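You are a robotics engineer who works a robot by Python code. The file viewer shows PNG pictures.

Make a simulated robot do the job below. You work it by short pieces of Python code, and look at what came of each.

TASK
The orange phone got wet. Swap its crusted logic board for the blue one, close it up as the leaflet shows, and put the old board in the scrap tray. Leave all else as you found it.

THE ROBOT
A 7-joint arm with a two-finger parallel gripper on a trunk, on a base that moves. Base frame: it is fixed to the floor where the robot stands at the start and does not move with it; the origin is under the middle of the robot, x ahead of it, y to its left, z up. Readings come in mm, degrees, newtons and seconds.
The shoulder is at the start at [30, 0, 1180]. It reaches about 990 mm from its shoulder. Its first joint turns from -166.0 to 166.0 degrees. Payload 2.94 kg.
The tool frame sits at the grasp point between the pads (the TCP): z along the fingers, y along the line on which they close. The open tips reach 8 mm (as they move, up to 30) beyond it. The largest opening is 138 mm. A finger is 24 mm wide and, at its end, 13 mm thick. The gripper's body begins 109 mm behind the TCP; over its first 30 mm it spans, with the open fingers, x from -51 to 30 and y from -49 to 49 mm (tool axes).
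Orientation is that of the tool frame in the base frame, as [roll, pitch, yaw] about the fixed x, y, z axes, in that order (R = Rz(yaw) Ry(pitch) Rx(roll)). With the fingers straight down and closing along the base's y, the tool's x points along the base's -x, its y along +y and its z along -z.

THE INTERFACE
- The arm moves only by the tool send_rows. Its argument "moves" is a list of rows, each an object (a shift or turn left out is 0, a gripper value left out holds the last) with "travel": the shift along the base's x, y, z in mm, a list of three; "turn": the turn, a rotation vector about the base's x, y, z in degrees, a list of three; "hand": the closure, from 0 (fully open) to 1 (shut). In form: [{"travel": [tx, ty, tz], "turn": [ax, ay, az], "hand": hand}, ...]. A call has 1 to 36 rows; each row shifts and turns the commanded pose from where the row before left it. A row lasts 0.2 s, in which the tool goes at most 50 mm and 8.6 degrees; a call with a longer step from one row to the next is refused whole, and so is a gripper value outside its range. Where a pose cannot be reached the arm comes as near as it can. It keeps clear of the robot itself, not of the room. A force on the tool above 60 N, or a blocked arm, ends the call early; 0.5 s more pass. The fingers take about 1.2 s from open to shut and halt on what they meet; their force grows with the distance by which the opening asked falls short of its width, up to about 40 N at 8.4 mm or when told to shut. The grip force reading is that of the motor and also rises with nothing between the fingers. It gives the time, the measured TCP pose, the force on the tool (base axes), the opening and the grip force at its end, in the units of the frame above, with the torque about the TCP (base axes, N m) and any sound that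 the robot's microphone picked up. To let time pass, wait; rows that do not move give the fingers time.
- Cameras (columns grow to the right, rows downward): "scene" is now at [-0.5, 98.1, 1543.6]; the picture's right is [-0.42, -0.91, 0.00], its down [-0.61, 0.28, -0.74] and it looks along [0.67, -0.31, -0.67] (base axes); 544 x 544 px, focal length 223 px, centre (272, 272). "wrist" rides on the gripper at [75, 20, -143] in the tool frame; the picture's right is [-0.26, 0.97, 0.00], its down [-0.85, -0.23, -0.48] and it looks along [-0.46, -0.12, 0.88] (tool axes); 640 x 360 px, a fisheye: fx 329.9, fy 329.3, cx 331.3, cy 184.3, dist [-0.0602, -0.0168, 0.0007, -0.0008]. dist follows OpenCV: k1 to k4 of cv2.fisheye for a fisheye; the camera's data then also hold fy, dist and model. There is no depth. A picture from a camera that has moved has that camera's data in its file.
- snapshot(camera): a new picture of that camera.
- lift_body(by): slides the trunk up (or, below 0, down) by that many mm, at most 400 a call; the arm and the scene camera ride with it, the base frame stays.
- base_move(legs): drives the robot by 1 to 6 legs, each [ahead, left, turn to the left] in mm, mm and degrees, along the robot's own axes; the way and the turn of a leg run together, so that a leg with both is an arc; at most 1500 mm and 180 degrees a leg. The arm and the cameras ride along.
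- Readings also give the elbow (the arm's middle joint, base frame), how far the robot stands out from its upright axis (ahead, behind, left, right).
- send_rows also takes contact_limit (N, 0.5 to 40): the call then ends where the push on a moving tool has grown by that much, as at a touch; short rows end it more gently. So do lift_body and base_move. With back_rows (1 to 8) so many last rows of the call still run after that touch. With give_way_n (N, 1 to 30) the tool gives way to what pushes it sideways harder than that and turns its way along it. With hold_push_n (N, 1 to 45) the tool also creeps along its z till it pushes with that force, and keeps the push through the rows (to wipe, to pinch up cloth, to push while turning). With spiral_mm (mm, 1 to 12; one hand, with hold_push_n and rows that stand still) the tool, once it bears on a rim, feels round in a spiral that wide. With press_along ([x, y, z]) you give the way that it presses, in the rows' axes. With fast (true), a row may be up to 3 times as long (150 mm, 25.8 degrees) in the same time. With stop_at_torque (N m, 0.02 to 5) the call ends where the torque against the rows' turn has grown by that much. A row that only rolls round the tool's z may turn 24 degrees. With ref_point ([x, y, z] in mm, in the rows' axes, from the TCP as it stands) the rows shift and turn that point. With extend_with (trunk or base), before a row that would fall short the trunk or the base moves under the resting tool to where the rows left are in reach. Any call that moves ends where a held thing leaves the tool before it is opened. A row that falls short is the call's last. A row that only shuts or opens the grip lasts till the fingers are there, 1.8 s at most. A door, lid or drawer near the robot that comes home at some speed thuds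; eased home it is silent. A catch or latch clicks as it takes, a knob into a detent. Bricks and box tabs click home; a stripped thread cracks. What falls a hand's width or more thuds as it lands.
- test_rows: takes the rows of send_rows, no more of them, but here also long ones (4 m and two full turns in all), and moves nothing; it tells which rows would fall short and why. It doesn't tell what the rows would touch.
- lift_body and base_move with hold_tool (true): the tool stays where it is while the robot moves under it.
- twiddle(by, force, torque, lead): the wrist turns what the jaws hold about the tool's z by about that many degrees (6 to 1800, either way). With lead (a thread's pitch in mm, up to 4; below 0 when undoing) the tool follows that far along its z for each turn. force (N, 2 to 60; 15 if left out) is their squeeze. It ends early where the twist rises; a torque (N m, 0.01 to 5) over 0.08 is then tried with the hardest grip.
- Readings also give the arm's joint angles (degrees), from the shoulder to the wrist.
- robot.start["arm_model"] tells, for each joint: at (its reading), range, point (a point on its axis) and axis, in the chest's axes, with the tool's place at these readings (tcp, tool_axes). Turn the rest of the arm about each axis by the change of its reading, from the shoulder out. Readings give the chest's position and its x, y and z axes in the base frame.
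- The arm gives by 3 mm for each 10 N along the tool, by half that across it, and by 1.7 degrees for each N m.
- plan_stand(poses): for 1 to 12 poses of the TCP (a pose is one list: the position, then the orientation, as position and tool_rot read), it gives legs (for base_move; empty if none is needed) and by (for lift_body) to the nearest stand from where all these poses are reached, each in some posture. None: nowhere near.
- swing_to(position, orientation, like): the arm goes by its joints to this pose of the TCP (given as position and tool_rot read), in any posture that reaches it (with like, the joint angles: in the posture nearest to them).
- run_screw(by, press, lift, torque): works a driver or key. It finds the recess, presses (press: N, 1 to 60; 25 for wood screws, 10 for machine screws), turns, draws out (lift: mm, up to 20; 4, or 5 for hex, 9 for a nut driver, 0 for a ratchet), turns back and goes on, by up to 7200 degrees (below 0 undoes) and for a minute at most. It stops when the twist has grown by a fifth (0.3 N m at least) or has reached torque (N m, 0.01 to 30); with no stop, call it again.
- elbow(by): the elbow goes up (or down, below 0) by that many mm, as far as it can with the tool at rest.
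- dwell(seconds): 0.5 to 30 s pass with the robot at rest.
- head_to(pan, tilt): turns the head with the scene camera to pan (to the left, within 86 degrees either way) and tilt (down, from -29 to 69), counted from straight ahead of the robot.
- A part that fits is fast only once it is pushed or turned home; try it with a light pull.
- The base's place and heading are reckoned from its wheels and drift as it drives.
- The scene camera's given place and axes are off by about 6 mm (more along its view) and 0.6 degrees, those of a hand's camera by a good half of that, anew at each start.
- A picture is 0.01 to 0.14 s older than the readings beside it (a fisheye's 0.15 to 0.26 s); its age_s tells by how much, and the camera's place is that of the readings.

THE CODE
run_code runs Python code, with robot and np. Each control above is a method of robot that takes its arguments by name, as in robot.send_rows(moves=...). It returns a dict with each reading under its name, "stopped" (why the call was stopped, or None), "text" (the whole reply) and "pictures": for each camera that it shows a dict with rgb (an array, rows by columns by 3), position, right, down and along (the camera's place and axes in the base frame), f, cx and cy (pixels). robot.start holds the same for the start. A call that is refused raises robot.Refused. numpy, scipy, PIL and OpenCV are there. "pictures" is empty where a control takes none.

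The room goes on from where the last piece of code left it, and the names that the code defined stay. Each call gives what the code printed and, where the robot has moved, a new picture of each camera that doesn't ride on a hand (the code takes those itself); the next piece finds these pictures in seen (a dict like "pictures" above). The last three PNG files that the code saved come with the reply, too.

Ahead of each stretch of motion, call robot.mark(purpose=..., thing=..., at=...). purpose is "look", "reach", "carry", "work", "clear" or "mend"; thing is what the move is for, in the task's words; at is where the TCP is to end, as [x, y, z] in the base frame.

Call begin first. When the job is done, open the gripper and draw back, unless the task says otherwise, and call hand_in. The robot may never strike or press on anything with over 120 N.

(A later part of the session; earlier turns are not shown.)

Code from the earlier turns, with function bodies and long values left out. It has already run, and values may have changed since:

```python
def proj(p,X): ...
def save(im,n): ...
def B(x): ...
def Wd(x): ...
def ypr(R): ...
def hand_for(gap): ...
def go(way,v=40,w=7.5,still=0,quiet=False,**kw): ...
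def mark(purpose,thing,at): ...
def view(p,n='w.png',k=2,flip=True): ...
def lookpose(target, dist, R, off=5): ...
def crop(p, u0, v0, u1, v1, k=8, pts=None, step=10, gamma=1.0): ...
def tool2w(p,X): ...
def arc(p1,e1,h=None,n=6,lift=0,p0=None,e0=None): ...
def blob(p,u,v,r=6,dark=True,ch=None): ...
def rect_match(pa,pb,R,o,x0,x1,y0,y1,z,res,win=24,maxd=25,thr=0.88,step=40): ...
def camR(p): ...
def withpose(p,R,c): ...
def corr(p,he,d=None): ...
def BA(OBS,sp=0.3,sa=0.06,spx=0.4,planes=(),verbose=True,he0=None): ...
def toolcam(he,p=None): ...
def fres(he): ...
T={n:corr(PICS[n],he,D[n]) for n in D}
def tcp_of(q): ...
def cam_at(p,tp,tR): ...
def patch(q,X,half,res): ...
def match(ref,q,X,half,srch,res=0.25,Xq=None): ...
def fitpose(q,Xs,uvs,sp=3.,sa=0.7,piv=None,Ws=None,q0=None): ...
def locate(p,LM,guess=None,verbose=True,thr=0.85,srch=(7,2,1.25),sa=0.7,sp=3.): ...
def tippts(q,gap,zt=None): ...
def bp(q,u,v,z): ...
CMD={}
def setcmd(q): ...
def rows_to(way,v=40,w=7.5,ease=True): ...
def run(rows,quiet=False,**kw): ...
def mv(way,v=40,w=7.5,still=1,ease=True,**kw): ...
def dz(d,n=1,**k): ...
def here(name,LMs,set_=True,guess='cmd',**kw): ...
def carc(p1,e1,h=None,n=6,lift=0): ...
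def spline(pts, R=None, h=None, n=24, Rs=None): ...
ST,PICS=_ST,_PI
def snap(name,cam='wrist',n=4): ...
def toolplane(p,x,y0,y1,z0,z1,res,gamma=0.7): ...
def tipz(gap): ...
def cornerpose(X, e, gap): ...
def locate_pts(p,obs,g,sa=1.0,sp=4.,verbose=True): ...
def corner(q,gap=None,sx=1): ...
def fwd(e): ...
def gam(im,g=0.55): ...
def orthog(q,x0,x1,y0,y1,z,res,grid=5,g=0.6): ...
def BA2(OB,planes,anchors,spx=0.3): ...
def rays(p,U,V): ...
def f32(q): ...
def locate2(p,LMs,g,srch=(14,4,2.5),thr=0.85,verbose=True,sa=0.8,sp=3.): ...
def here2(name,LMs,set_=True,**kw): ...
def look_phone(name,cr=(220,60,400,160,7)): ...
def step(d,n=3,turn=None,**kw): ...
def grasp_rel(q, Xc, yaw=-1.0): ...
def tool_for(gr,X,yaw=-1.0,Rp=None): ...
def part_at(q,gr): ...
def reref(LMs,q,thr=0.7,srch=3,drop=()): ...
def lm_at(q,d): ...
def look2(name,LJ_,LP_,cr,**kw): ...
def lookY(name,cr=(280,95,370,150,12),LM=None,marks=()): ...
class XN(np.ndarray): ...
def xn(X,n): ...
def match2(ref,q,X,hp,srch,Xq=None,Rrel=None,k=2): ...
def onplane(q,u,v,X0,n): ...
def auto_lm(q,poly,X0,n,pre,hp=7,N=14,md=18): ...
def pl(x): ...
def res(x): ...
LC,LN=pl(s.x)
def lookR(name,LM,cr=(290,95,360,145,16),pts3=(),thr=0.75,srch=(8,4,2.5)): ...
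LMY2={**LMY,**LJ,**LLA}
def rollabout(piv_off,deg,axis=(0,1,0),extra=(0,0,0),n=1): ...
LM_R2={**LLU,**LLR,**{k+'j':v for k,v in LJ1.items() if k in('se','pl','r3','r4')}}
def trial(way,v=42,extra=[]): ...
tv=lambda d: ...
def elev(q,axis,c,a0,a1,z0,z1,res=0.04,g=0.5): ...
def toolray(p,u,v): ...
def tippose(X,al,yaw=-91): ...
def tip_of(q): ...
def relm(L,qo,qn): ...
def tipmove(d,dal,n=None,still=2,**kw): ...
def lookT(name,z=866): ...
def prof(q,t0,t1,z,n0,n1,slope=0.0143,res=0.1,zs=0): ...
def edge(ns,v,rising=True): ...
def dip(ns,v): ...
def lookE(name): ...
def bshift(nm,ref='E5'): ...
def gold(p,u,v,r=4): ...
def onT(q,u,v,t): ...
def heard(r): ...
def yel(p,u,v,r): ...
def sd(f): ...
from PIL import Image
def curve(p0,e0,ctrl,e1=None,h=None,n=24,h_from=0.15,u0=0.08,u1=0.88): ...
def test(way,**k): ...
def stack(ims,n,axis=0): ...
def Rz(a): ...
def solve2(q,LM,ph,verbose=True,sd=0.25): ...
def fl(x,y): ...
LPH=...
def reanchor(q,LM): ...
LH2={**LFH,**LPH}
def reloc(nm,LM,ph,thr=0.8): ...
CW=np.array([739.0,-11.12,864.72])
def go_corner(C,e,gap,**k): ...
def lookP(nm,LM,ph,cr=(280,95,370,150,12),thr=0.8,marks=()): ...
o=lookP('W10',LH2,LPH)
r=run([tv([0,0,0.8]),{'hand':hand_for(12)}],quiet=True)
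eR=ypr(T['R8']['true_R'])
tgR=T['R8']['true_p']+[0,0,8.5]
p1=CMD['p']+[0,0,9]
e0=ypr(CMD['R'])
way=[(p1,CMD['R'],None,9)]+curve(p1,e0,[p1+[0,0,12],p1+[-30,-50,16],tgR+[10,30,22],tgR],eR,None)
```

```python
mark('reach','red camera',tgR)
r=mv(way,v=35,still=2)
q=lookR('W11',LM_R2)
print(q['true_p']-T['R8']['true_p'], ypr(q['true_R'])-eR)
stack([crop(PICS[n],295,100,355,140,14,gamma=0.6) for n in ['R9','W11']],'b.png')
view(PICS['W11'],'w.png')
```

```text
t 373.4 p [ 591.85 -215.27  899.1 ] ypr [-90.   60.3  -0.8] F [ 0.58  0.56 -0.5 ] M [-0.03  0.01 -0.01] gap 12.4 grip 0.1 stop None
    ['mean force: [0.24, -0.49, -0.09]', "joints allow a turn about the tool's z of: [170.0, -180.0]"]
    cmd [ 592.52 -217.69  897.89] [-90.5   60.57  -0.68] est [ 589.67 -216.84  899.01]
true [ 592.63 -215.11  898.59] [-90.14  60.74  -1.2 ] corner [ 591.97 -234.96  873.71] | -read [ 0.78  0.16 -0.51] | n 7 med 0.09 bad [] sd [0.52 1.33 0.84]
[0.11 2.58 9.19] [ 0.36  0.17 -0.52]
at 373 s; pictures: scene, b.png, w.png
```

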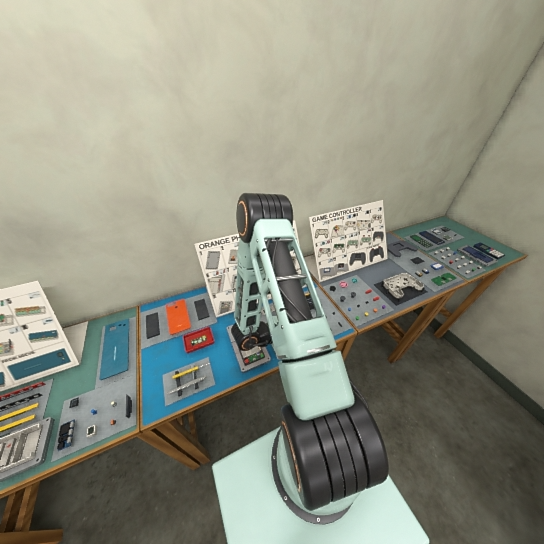

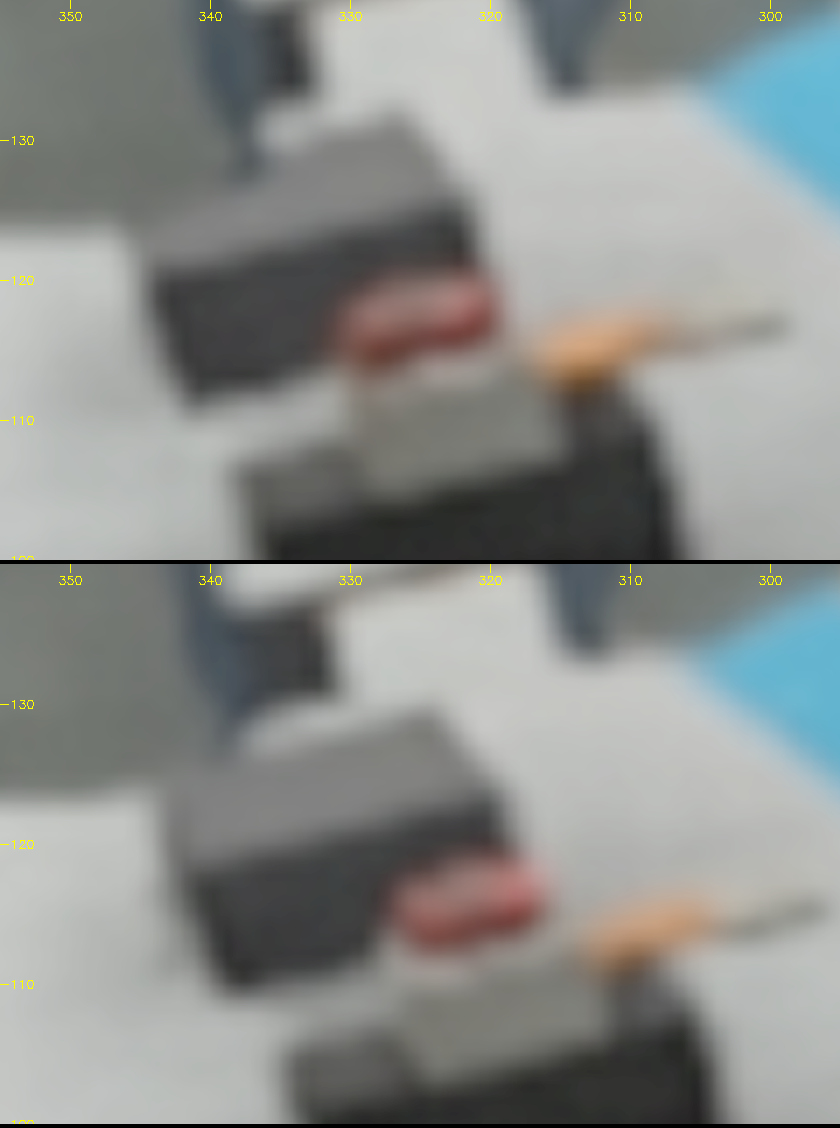

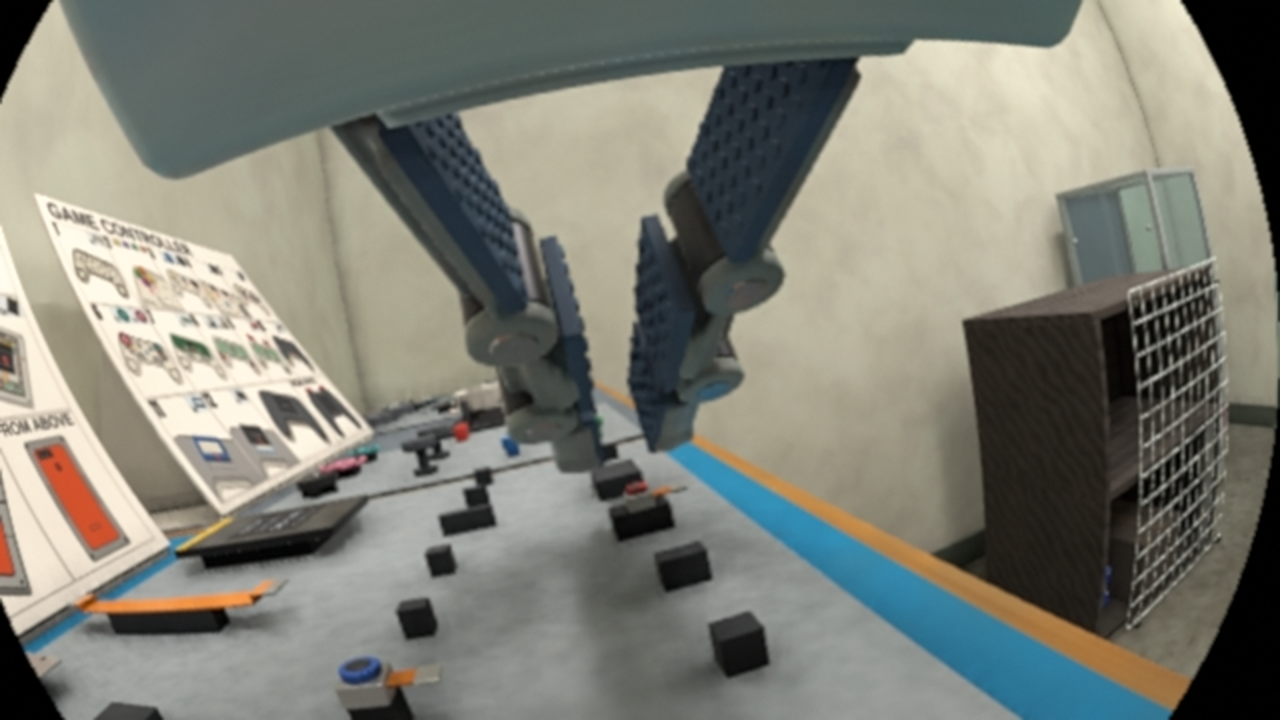

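```python
import cv2
def feats(q,poly,N=30,md=14,ql=0.02):
    g=cv2.cvtColor(q['rgb'],cv2.COLOR_RGB2GRAY); g=(255*(g/255.)**0.7).astype(np.uint8)
    m=np.zeros_like(g); P=np.array([fl(*x) for x in poly]).round().astype(np.int32); cv2.fillPoly(m,[P],255)
    c=cv2.goodFeaturesToTrack(cv2.GaussianBlur(g,(0,0),1.0),N,ql,md,mask=m,blockSize=7)
    return [] if c is None else c.reshape(-1,2)
def lm_plane(q,poly,z,pre,hp=7,N=20,md=14):
    return {f'{pre}{i}':(q,B(bp(q,float(u),float(v),z)) if False else bp(q,float(u),float(v),z),hp) for i,(u,v) in enumerate(feats(q,poly,N,md))}
def showlm(q,LM,n='a.png',ok=None):
    from PIL import ImageDraw
    im=Image.fromarray(q['rgb'][::-1,::-1]).resize((1280,720),Image.LANCZOS); d=ImageDraw.Draw(im)
    for k,v in LM.items():
        u,w=proj(q,Wd(np.array(v[1],float))); x=(639.5-u)*2;y=(359.5-w)*2
        d.ellipse([x-5,y-5,x+5,y+5],outline='lime' if ok is None or k in ok else 'red'); d.text((x+6,y-6),k,fill='yellow')
    im.save(n)
sd(auto_lm); sd(bp); sd(xn)
view(PICS['R8'],'w.png')
```

```text
## auto_lm np zeros + NULL|self (360, 640) np uint8 CALL =>m; cv2 fillPoly + NULL|self m np array + NULL|self poly get_iter p_ swap build_li swap get_iter for_iter:to L2 =>p_; fl + NULL p_ CALL list_app jump_bac:to L1 end_for swap =>p_; CALL round + NULL|self CALL astype + NULL|self np int32 CALL build_li 255 CALL cv2 cvtColor + NULL|self q 'rgb' [] cv2 COLOR_RGB2GRAY CALL =>g; cv2 goodFeaturesToTrack + NULL|self g, N 0.05 md, m 7 ('mask', 'blockSize') CALL =>cs; enumerate + NULL cs CALL get_iter i c swap build_ma swap get_iter for_iter:to L4 unpack_s =>i, c; pre str + NULL i CALL (+) q xn + NULL onplane + NULL q build_li c 0 [] list_ext X0 list_app n list_app CALL CALL n CALL hp build_tu map_add jump_bac:to L3 end_for swap =>c; =>i; return_v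 swap swap =>p_; reraise swap swap =>c; =>i; reraise
## bp B + NULL onz + NULL q, u v, z CALL CALL return_v
## xn np array + NULL|self X float CALL view + NULL|self XN CALL =>a; np array + NULL|self n float CALL np linalg norm + NULL|self n CALL (/) a =>nrm; a return_v
at 373 s; pictures: w.png
```

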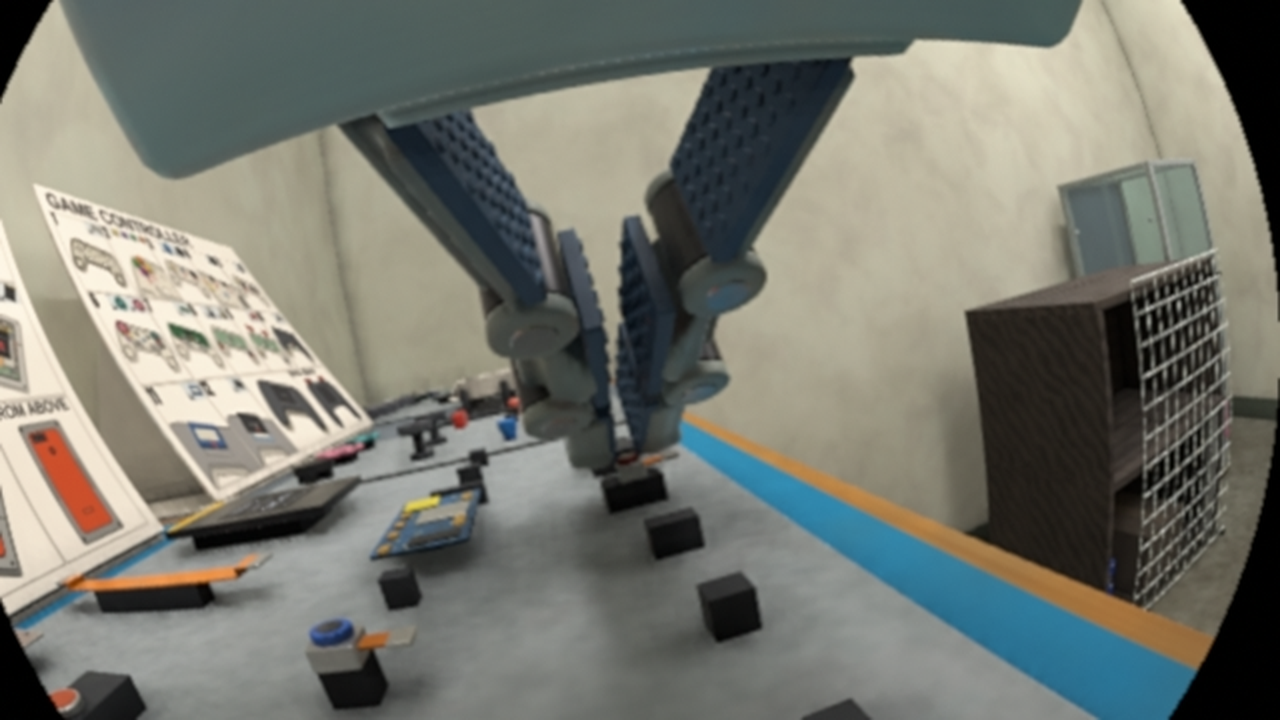

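```python
def lm_far(q,pts,dist,pre,hp=8):
    out={}
    c=B(q['position'])
    for i,xy in enumerate(pts):
        u,v=fl(*xy); a=B(q['along']); X=onplane(q,u,v,c+a*100,a); d=(X-c)/np.linalg.norm(X-c)
        out[f'{pre}{i}']=(q,xn(c+d*dist,-d),hp)
    return out
def lm_up(q,d,pre=''):
    # points with given height, patch taken as an upright face towards the camera
    out={}; c=B(q['position'])
    for k,(xy,z,hp) in d.items():
        X=bp(q,*fl(*xy),z); n=c-X; n=n/np.linalg.norm(n)
        out[pre+k]=(q,xn(X,n),hp)
    return out
q8=T['R8']
LR8={**lm_up(q8,{'r1':((730,607),855.5,20),'r2':((673,533),855.5,17),'r3':((400,588),855.5,14),'bc':((338,642),864,15),'bt':((395,637),864.5,10),'br':((355,690),855,13),
  'fx':((250,565),862,9),'fr':((205,598),853,8),'fl':((100,600),853,8),'sn':((125,690),857,11),'bat':((352,484),863,7),'bat2':((200,540),855,8),'rr':((635,497),853,12)}),
  **auto_lm(q8,[(60,210),(225,262),(355,415),(225,485)],LC,LN,'g',N=14),**auto_lm(q8,[(10,400),(65,400),(135,530),(20,585)],LC,LN,'h',N=4),
  **lm_far(q8,[(970,315),(1062,190),(1150,165),(1135,285),(1100,305)],2200,'f')}
for nm in ['R7','R8','R9','W11']:
    print(nm,end=' '); qq=locate2(dict(PICS[nm]),LR8,T[nm],thr=0.8,srch=(6,3,2.5))
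showlm(qq,LR8,ok=qq['obs']); T['W11']=qq; q=qq
```

```text
R7 true [ 590.99 -217.22  893.35] [-90.5   60.62  -0.69] corner [ 590.48 -236.55  868.69] | -read [-0.4   0.65 -0.65] | n 34 med 0.07 bad [] sd [0.05 0.14 0.07]
R8 true [ 592.52 -217.69  889.39] [-90.5   60.57  -0.68] corner [ 592.01 -237.    864.72] | -read [-0.52  1.4  -0.31] | n 36 med 0.01 bad [] sd [0.04 0.12 0.06]
R9 true [ 591.5  -217.22  897.02] [-89.7   60.42  -1.62] corner [ 590.77 -236.83  872.09] | -read [-0.28  0.96  0.82] | n 34 med 0.12 bad [] sd [0.06 0.14 0.08]
W11 true [ 593.48 -214.56  898.84] [-90.2   60.87  -1.43] corner [ 592.68 -234.46  874.01] | -read [ 1.63  0.71 -0.26] | n 33 med 0.11 bad [] sd [0.07 0.16 0.09]
at 373 s; pictures: a.png
```

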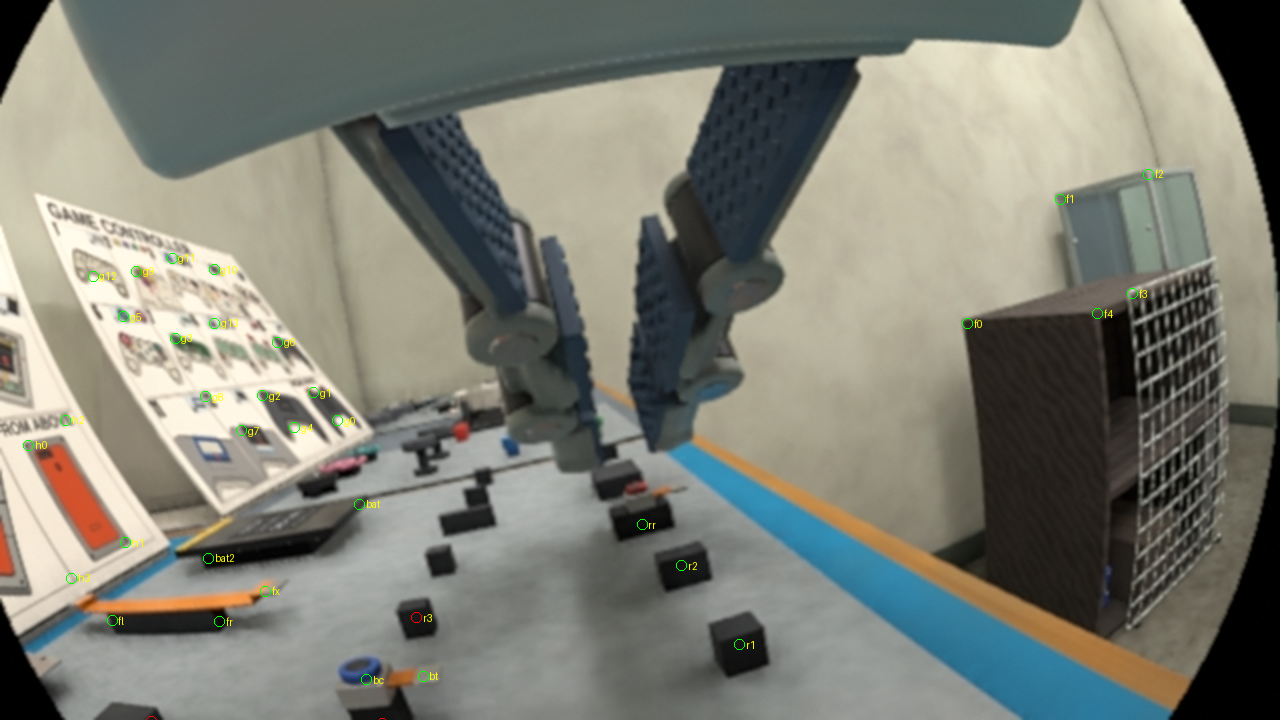

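```python
setcmd(q)
tg=T['R8']['true_p'].copy(); Rr=T['R8']['true_R'].copy()
mark('reach','red camera',tg)
r=mv([(tg+[0.1,0.4,3.5],Rr,None),(tg+[0,0.1,0.25],Rr,None)],v=4,still=2,contact_limit=4)
q=lookR('W12',LR8)
print(corner(q,6.2)-corner(T['R8']), ypr(q['true_R'])-eR)
stack([crop(PICS[n],295,108,355,145,14,gamma=0.6) for n in ['R8','W12']],'b.png')
```

```text
t 374.8 p [ 593.51 -219.28  889.7 ] ypr [-89.7  59.9  -0.5] F [-0.07 -0.53  0.1 ] M [ 0.03  0.04 -0.03] gap 12.4 grip 0.1 stop None
    ['mean force: [-0.26, -0.02, -0.1]', "joints allow a turn about the tool's z of: [170.0, -180.0]"]
    cmd [ 592.52 -217.59  889.64] [-90.5   60.57  -0.68] est [ 595.14 -218.57  889.44]
true [ 592.88 -217.34  889.43] [-90.03  60.31  -0.9 ] corner [ 592.41 -237.01  864.4 ] | -read [-0.62  1.94 -0.27] | n 36 med 0.05 bad [] sd [0.04 0.12 0.06]
[ 0.42  0.45 -0.05] [ 0.47 -0.25 -0.21]
at 375 s; pictures: scene, b.png
```

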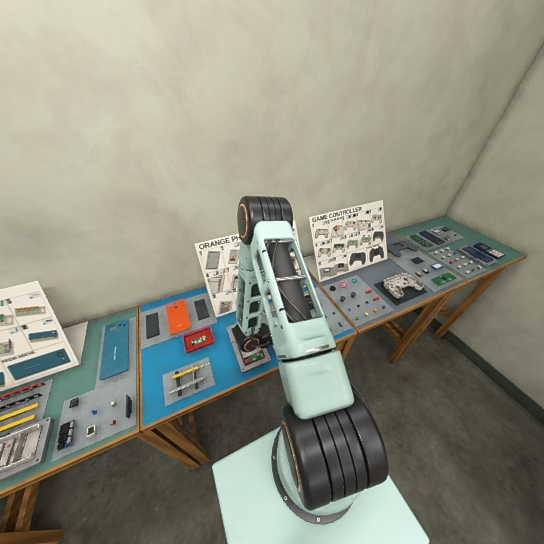

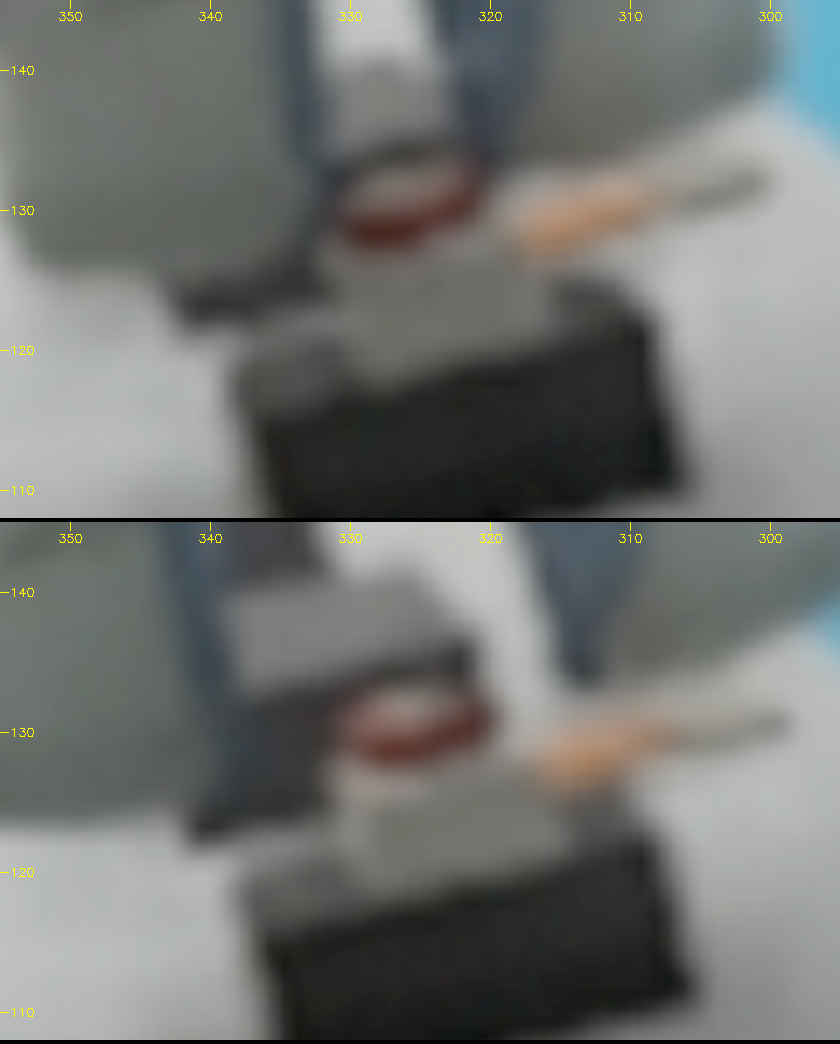

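```python
r=run([{'hand':hand_for(2)},{},{}])
q=lookR('W13',LR8)
print(corner(q)-corner(T['R8']), ypr(q['true_R'])-eR)
stack([crop(PICS[n],295,112,345,142,14,gamma=0.6) for n in ['R4','R6','R8','W13']],'b.png')
view(PICS['R4'],'w.png')
```

```text
t 376.0 p [ 593.48 -219.19  889.7 ] ypr [-89.7  59.9  -0.5] F [0.  0.  0.1] M [0.   0.   0.03] gap 5.9 grip 38.7 stop None
    ['mean force: [0.06, 0.08, -0.09]', "joints allow a turn about the tool's z of: [170.0, -180.0]"]
    cmd [ 592.52 -217.59  889.64] [-90.5   60.57  -0.68] est [ 595.11 -218.47  889.44]
true [ 592.81 -217.3   889.51] [-90.03  60.3   -0.9 ] corner [ 592.35 -236.47  864.76] | -read [-0.67  1.89 -0.19] | n 36 med 0.06 bad [] sd [0.04 0.12 0.06]
[0.34 0.53 0.04] [ 0.47 -0.26 -0.21]
at 376 s; pictures: scene, b.png, w.png
```

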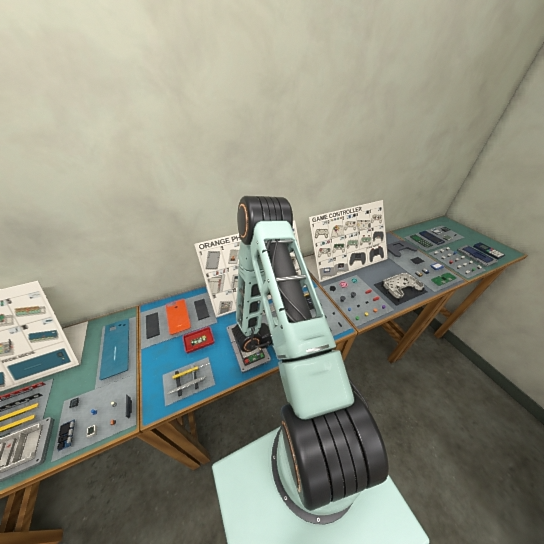

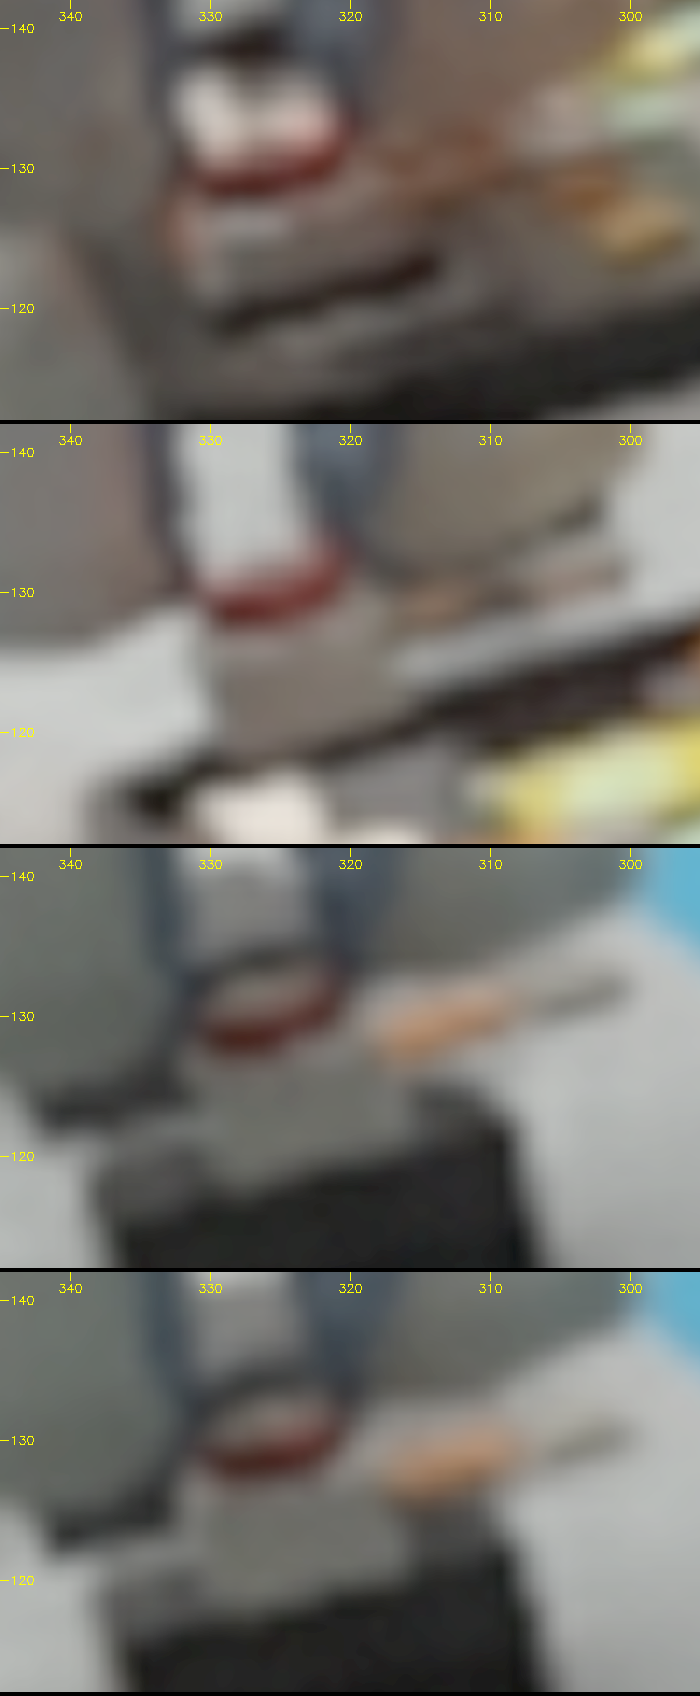

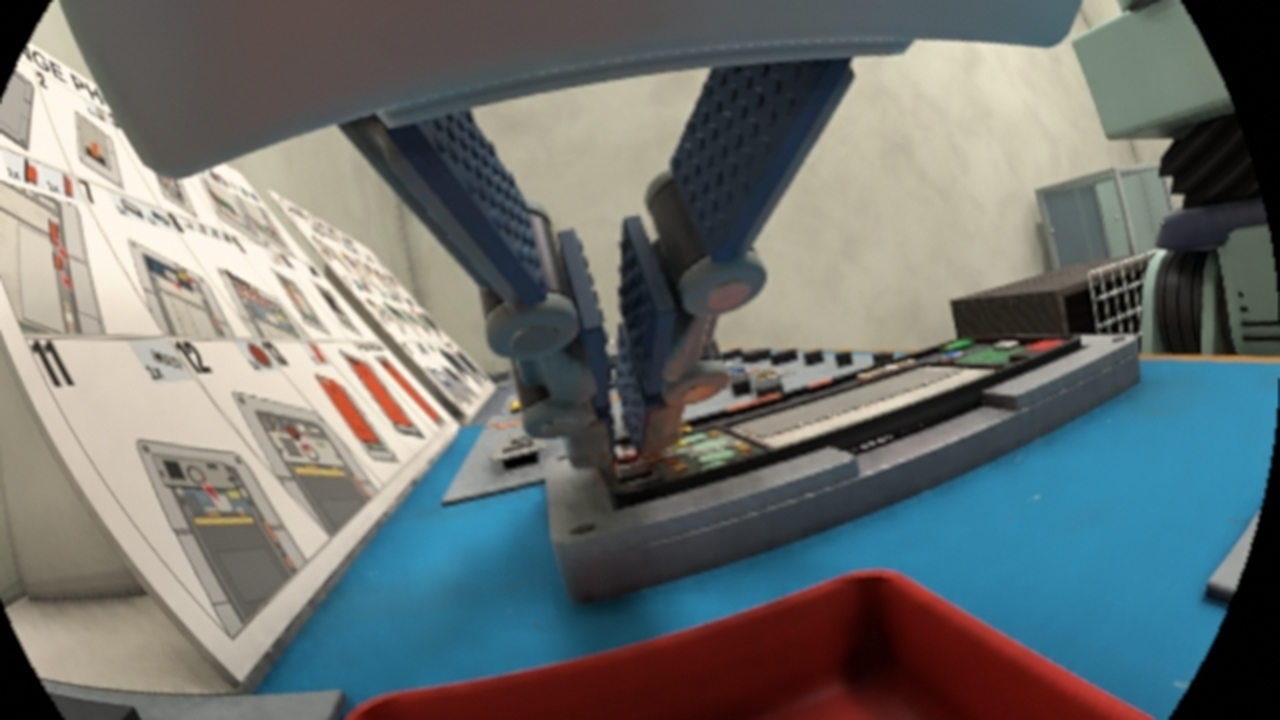

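```python
q4=T['R4']
save(crop(PICS['R4'],60,95,345,205,4.4,gamma=0.6),'a.png')
save(crop(PICS['R4'],255,85,375,160,10,gamma=0.55),'b.png')
save(crop(PICS['R4'],60,140,200,205,9,gamma=0.55),'c.png')
for k,v in LMY2.items():
    if not k.startswith('l'): print(k,[n for n in T if T[n] is v[0]],np.array(v[1]),v[2],np.round(proj(q4,Wd(np.array(v[1]))),0))
```

```text
js1 ['Y1'] [694.99  50.7  861.92] 8 [212. 126.]
js2 ['Y1'] [645.2   51.7  862.44] 8 [132. 159.]
js3 ['Y1'] [675.33  37.19 861.92] 9 [192. 143.]
js4 ['Y1'] [583.53  52.93 863.11] 7 [ 72. 189.]
mt ['Y1'] [802.48 -79.56 850.8 ] 7 [416. 108.]
mt2 ['Y1'] [678.95 138.94 850.8 ] 9 [35. 65.]
sc ['Y1'] [665.37  78.24 849.3 ] 7 [122. 111.]
tr ['Y1'] [724.28 111.34 869.  ] 12 [201.  74.]
sFL ['A1'] [754.59  42.47 863.53] 11 [347.  94.]
sFR ['A1'] [752.88 -46.94 863.53] 6 [357. 131.]
sNL ['A1'] [583.19  44.75 863.54] 6 [ 80. 189.]
gFL ['A1'] [693.91  50.36 863.73] 6 [210. 131.]
gNL ['A1'] [644.18  51.04 863.62] 6 [132. 162.]
matFL ['A1'] [804.85 -82.17 850.81] 7 [418. 108.]
scrA ['A1'] [665.61  78.36 849.3 ] 8 [122. 111.]
rB ['A1'] [ 778.18 -112.9   858.8 ] 7 [388. 132.]
rA ['A1'] [ 704.84 -101.67  858.8 ] 6 [306. 151.]
jc ['A1'] [759.66  47.11 863.7 ] 10 [358.  88.]
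r1 ['A1'] [ 655.69 -101.08  858.8 ] 9 [254. 165.]
r3 ['A1'] [595.16 -98.58 858.8 ] 8 [198. 182.]
at 376 s; pictures: a.png, b.png, c.png
```

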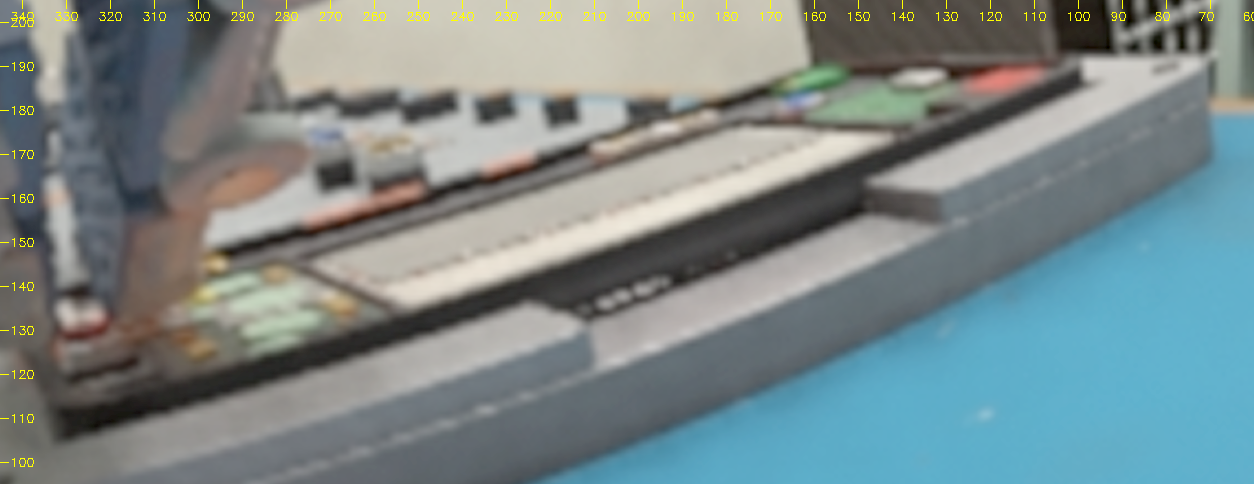

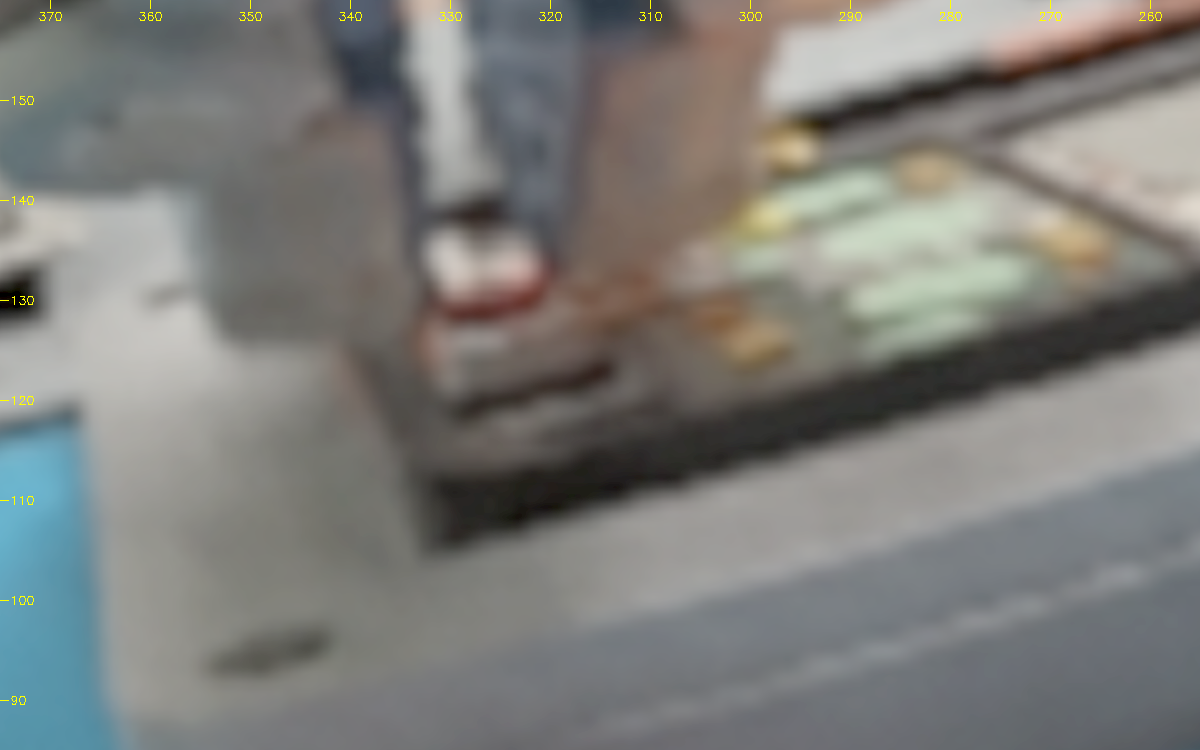

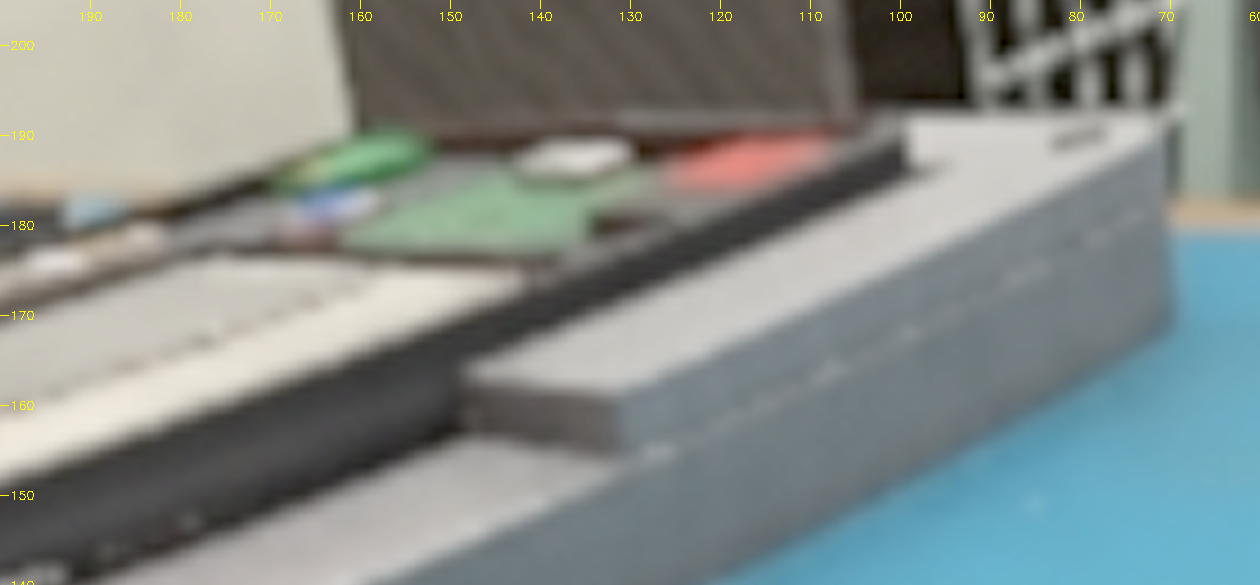

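```python
def lm_uv(q,d,up=()):
    out={}; c=B(q['position'])
    for k,(uv,z,hp) in d.items():
        X=bp(q,*uv,z)
        if k in up: n=c-X; n[2]=0; X=xn(X,n)
        out[k]=(q,X,hp)
    return out
LP4=lm_uv(q4,{'pc':((330,108),865.6,6),'bayL':((255,136),864,6),'bayR':((272,144),863.5,5),'bt1':((273,153),867.3,4),'bt2':((251,161),867.3,4),'bt3':((229,167),867.3,6),
  'red':((117,186.5),865.5,6),'wh':((136,186.5),865.5,6),'vib':((163,181.5),865.3,5),'pcb':((138,177),864,6),'bayN':((175,176),863.5,5),'sim':((197,174.5),866,7),'nc':((102,188),866,4)},up=('pc',))
for k,v in LP4.items(): print(k,np.array(v[1]))
LF4={k:v for k,v in LMY2.items() if k not in ('tr','js3','rA','r1','rB')}
L4={**LF4,**LP4}
for nm in ['R2','R3','R4','R5','R6','U6','Y9','E18']:
    print(nm,end=' '); o=reloc(nm,L4,LP4)
```

```text
pc [745.35  35.   865.6 ]
bayL [703.02  18.4  864.  ]
bayR [701.45 -14.63 863.5 ]
bt1 [698.03 -24.18 867.3 ]
bt2 [680.02 -29.67 867.3 ]
bt3 [663.94 -27.53 867.3 ]
red [599.65  21.94 865.5 ]
wh [600.16   1.77 865.5 ]
vib [614.66 -14.   865.3 ]
pcb [618.59  18.65 864.  ]
bayN [623.72 -18.06 863.5 ]
sim [638.45 -25.43 866.  ]
nc [597.42  35.15 866.  ]
R2 phone-frame TCP [738.81  16.59 892.  ] [-91.79  59.86   0.84] corner [738.64  -2.71 866.91] shift [ 0.28 -0.28 -0.05] n 65 nph 13 med 0.13 big [('js2', np.float64(1.0)), ('sNL', np.float64(0.8)), ('bt3', np.float64(0.9)), ('bayN', np.float64(0.6))]
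R3 phone-frame TCP [737.78  17.01 891.95] [-91.92  59.9    0.94] corner [737.61  -2.31 866.88] shift [-0.43 -0.02 -0.  ] n 65 nph 13 med 0.12 big [('js2', np.float64(1.0)), ('sc', np.float64(0.5)), ('bt3', np.float64(1.1)), ('sim', np.float64(0.7))]
R4 phone-frame TCP [737.38  17.61 891.36] [-92.33  60.25   1.33] corner [737.27  -1.57 866.58] shift [-0.04 -0.07  0.01] n 65 nph 13 med 0.1 big [('js1', np.float64(0.5)), ('js2', np.float64(1.0)), ('mt2', np.float64(0.6)), ('sc', np.float64(1.3)), ('jc', np.float64(0.5))]
R5 phone-frame TCP [738.75  18.02 892.89] [-91.58  59.97   0.49] corner [738.47  -1.03 868.02] shift [ 0.2   0.   -0.12] n 64 nph 13 med 0.14 big [('js2', np.float64(0.8)), ('sNL', np.float64(0.6)), ('bt3', np.float64(0.7))]
R6 phone-frame TCP [738.36  19.15 905.79] [-91.74  59.87   1.27] corner [738.42   0.13 880.89] shift [ 0.02 -0.2  -0.42] n 65 nph 9 med 0.13 big [('mt2', np.float64(1.0)), ('sc', np.float64(0.6)), ('bayR', np.float64(1.3)), ('bt2', np.float64(0.8)), ('bt3', np.float64(1.1)), ('wh', np.float64(1.1)), ('nc', np.float64(0.5))]
U6 phone-frame TCP [737.77  29.14 891.61] [-90.98  60.44   0.15] corner [737.52   9.77 866.83] shift [-0.15 -0.18 -0.31] n 66 nph 13 med 0.15 big [('js1', np.float64(0.7)), ('mt2', np.float64(0.6)), ('sNL', np.float64(0.7)), ('scrA', np.float64(0.7)), ('bt2', np.float64(0.5)), ('bt3', np.float64(0.8)), ('pcb', np.float64(0.6)), ('sim', np.float64(0.6))]
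Y9 phone-frame TCP [737.88  42.12 892.59] [-90.45  60.31  -0.11] corner [737.67  22.64 867.67] shift [-0.67 -0.8  -0.43] n 65 nph 13 med 0.19 big [('js1', np.float64(0.8)), ('mt2', np.float64(0.5)), ('sFL', np.float64(0.8)), ('gNL', np.float64(0.9)), ('pc', np.float64(0.7)), ('bayL', np.float64(0.6)), ('pcb', np.float64(0.7)), ('sim', np.float64(1.8))]
E18 phone-frame TCP [717.11  16.22 888.65] [-90.41  55.9    0.69] corner [717.33  -0.46 862.87] shift [-0.58 -1.08 -0.94] n 59 nph 8 med 0.15 big [('js1', np.float64(0.8)), ('js2', np.float64(0.5)), ('js4', np.float64(0.7)), ('sFL', np.float64(0.7)), ('gNL', np.float64(0.6)), ('scrA', np.float64(0.5)), ('bayR', np.float64(0.6)), ('bt3', np.float64(0.8)), ('red', np.float64(0.8)), ('wh', np.float64(1.4)), ('bayN', np.float64(1.1)), ('nc', np.float64(0.9))]
at 376 s; pictures: none, as the robot has not moved
```

```python
setcmd(T['W13'])
CR=np.array([737.25,-1.6+0.53,866.58+0.25]); eRp=[-91.85,60.3,0.3]
tg=cornerpose(CR+[0,0,6],eRp,5.9)
p1=CMD['p']+[0,0,7]; e0=ypr(CMD['R'])
way=[(p1,CMD['R'],None,7)]+curve(p1,e0,[p1+[0,0,25],tg+[-10,-15,25],tg+[0,0,8],tg],eRp,None)
mark('carry','red camera',tg)
r=mv(way,v=35,still=2)
o=lookP('W14',L4,LP4,cr=(285,100,355,150,15)); print(corner(o)-CR, T['W14']['true_p'])
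```

```text
t 378.7 p [737.9  17.2 898.8] ypr [-91.8  60.    0.7] F [ 0.27  0.17 -0.6 ] M [0.   0.   0.01] gap 5.9 grip 38.8 stop None
    ['mean force: [0.35, -0.02, 0.11]', "joints allow a turn about the tool's z of: [210.0, -160.0]"]
    cmd [737.72  18.1  897.58] [-91.85  60.3    0.3 ] est [737.23  19.09 898.61]
phone-frame TCP [736.95  16.9  898.86] [-92.8   60.1    1.41] corner [736.73  -2.19 874.05] shift [-0.14 -0.37 -0.06] n 69 nph 13 med 0.16 big [('mt2', np.float64(0.6)), ('sc', np.float64(1.1)), ('gFL', np.float64(0.7)), ('r3', np.float64(0.7)), ('bayL', np.float64(0.7)), ('bayR', np.float64(0.5)), ('bt1', np.float64(0.7)), ('bt3', np.float64(1.0)), ('red', np.float64(0.7)), ('wh', np.float64(0.6)), ('pcb', np.float64(1.3)), ('bayN', np.float64(1.1)), ('sim', np.float64(0.5))]
[-0.52 -1.12  7.22] [736.82  16.51 898.85]
at 379 s; pictures: scene, b.png
```

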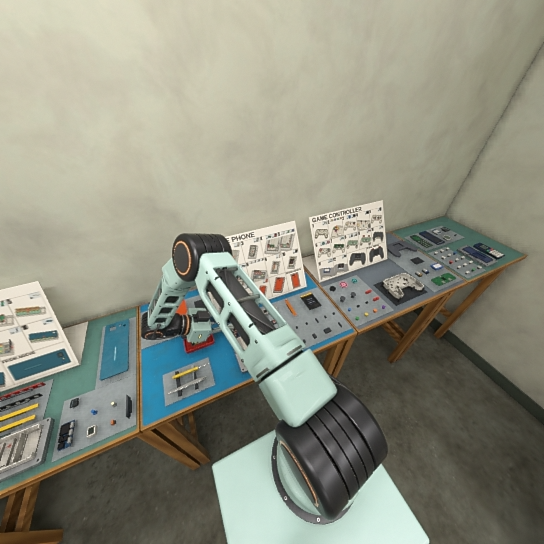

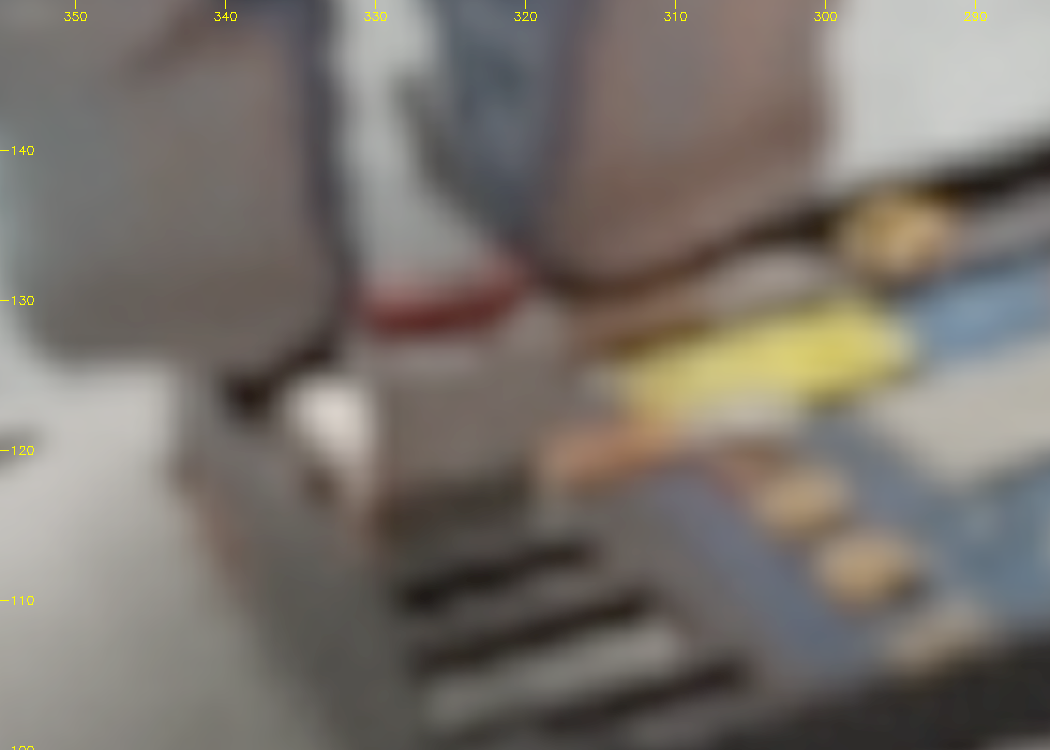

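```python
setcmd(o)
r=go_corner(CR+[-0.1,-0.1,3.2],[-92.0,60.3,0.5],5.9,v=2.5,still=2)
o=lookP('W15',L4,LP4,cr=(285,100,355,150,15)); print(corner(o)-CR, T['W15']['true_p'])
```

```text
t 379.8 p [739.23  17.24 894.6 ] ypr [-91.8  60.    0.8] F [-0.09 -0.44  0.2 ] M [-0.03 -0.01 -0.01] gap 5.9 grip 38.8 stop None
    ['mean force: [0.13, -0.08, -0.11]', "joints allow a turn about the tool's z of: [210.0, -160.0]"]
    cmd [737.57  18.   894.78] [-92.   60.3   0.5] est [738.29  16.94 894.66]
phone-frame TCP [738.47  17.9  894.4 ] [-92.51  60.2    1.  ] corner [738.14  -1.22 869.62] shift [ 0.26 -0.46  0.04] n 65 nph 13 med 0.12 big [('js2', np.float64(1.1)), ('sc', np.float64(1.3)), ('jc', np.float64(0.6)), ('bt3', np.float64(0.7)), ('pcb', np.float64(0.6))]
[ 0.89 -0.15  2.79] [738.65  17.71 894.43]
at 380 s; pictures: scene, b.png
```

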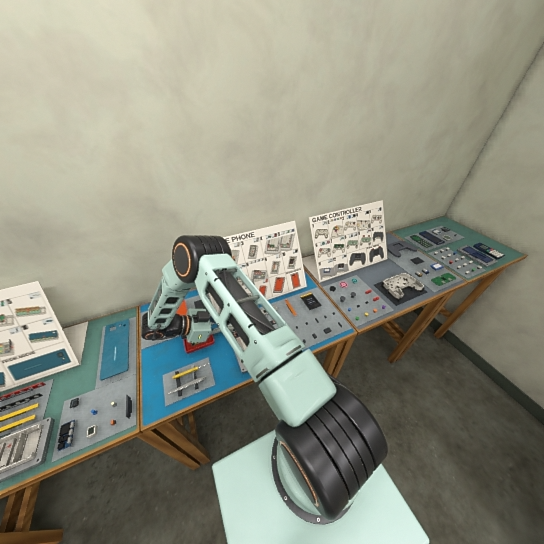

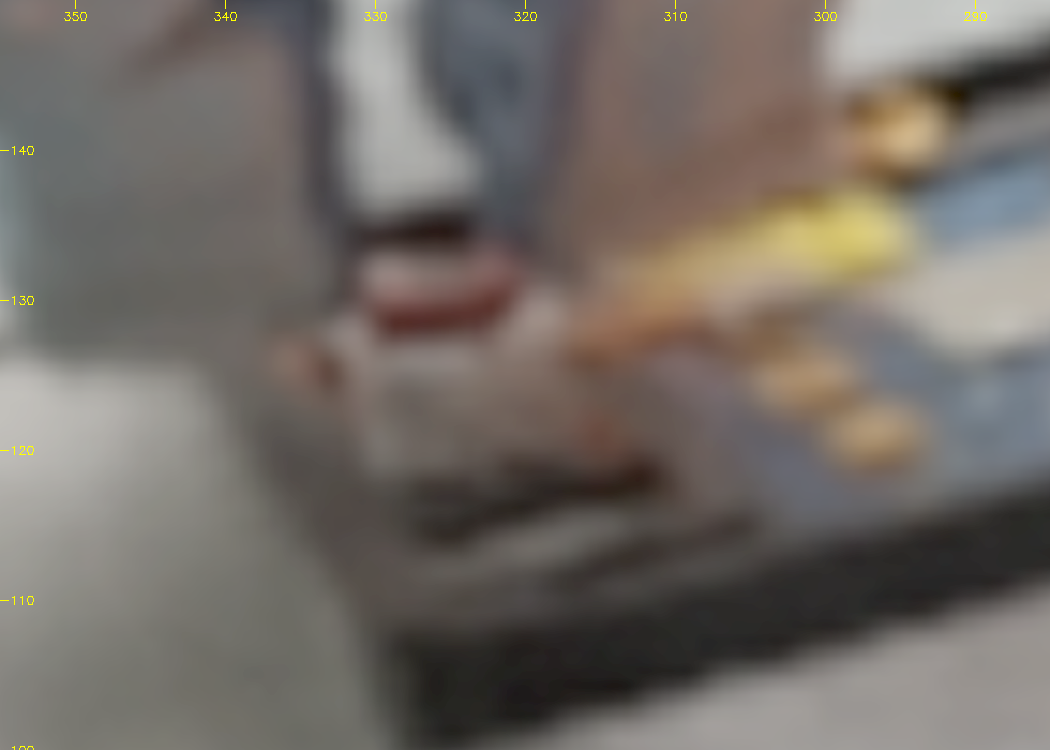

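```python
setcmd(o)
f,h,r=step([-0.7,0.1,-0.6],n=2)
o=lookP('W16',L4,LP4,cr=(285,100,355,150,15)); print(corner(o)-CR, T['W16']['true_p'])
```

```text
cmd [737.77  18.   893.8 ] F [-0.76 -0.06  0.04] M [-0.04  0.03  0.01] gap 5.9 grip 38.8 [] 
phone-frame TCP [738.27  18.12 892.9 ] [-92.34  60.21   0.95] corner [737.97  -1.01 868.12] shift [ 0.03 -0.6  -0.09] n 65 nph 13 med 0.14 big [('js2', np.float64(0.7)), ('mt2', np.float64(0.6)), ('sc', np.float64(0.5)), ('sNL', np.float64(1.4)), ('bt1', np.float64(0.5)), ('bt3', np.float64(0.8))]
[0.72 0.06 1.29] [738.28  17.54 892.89]
at 381 s; pictures: scene, b.png
```

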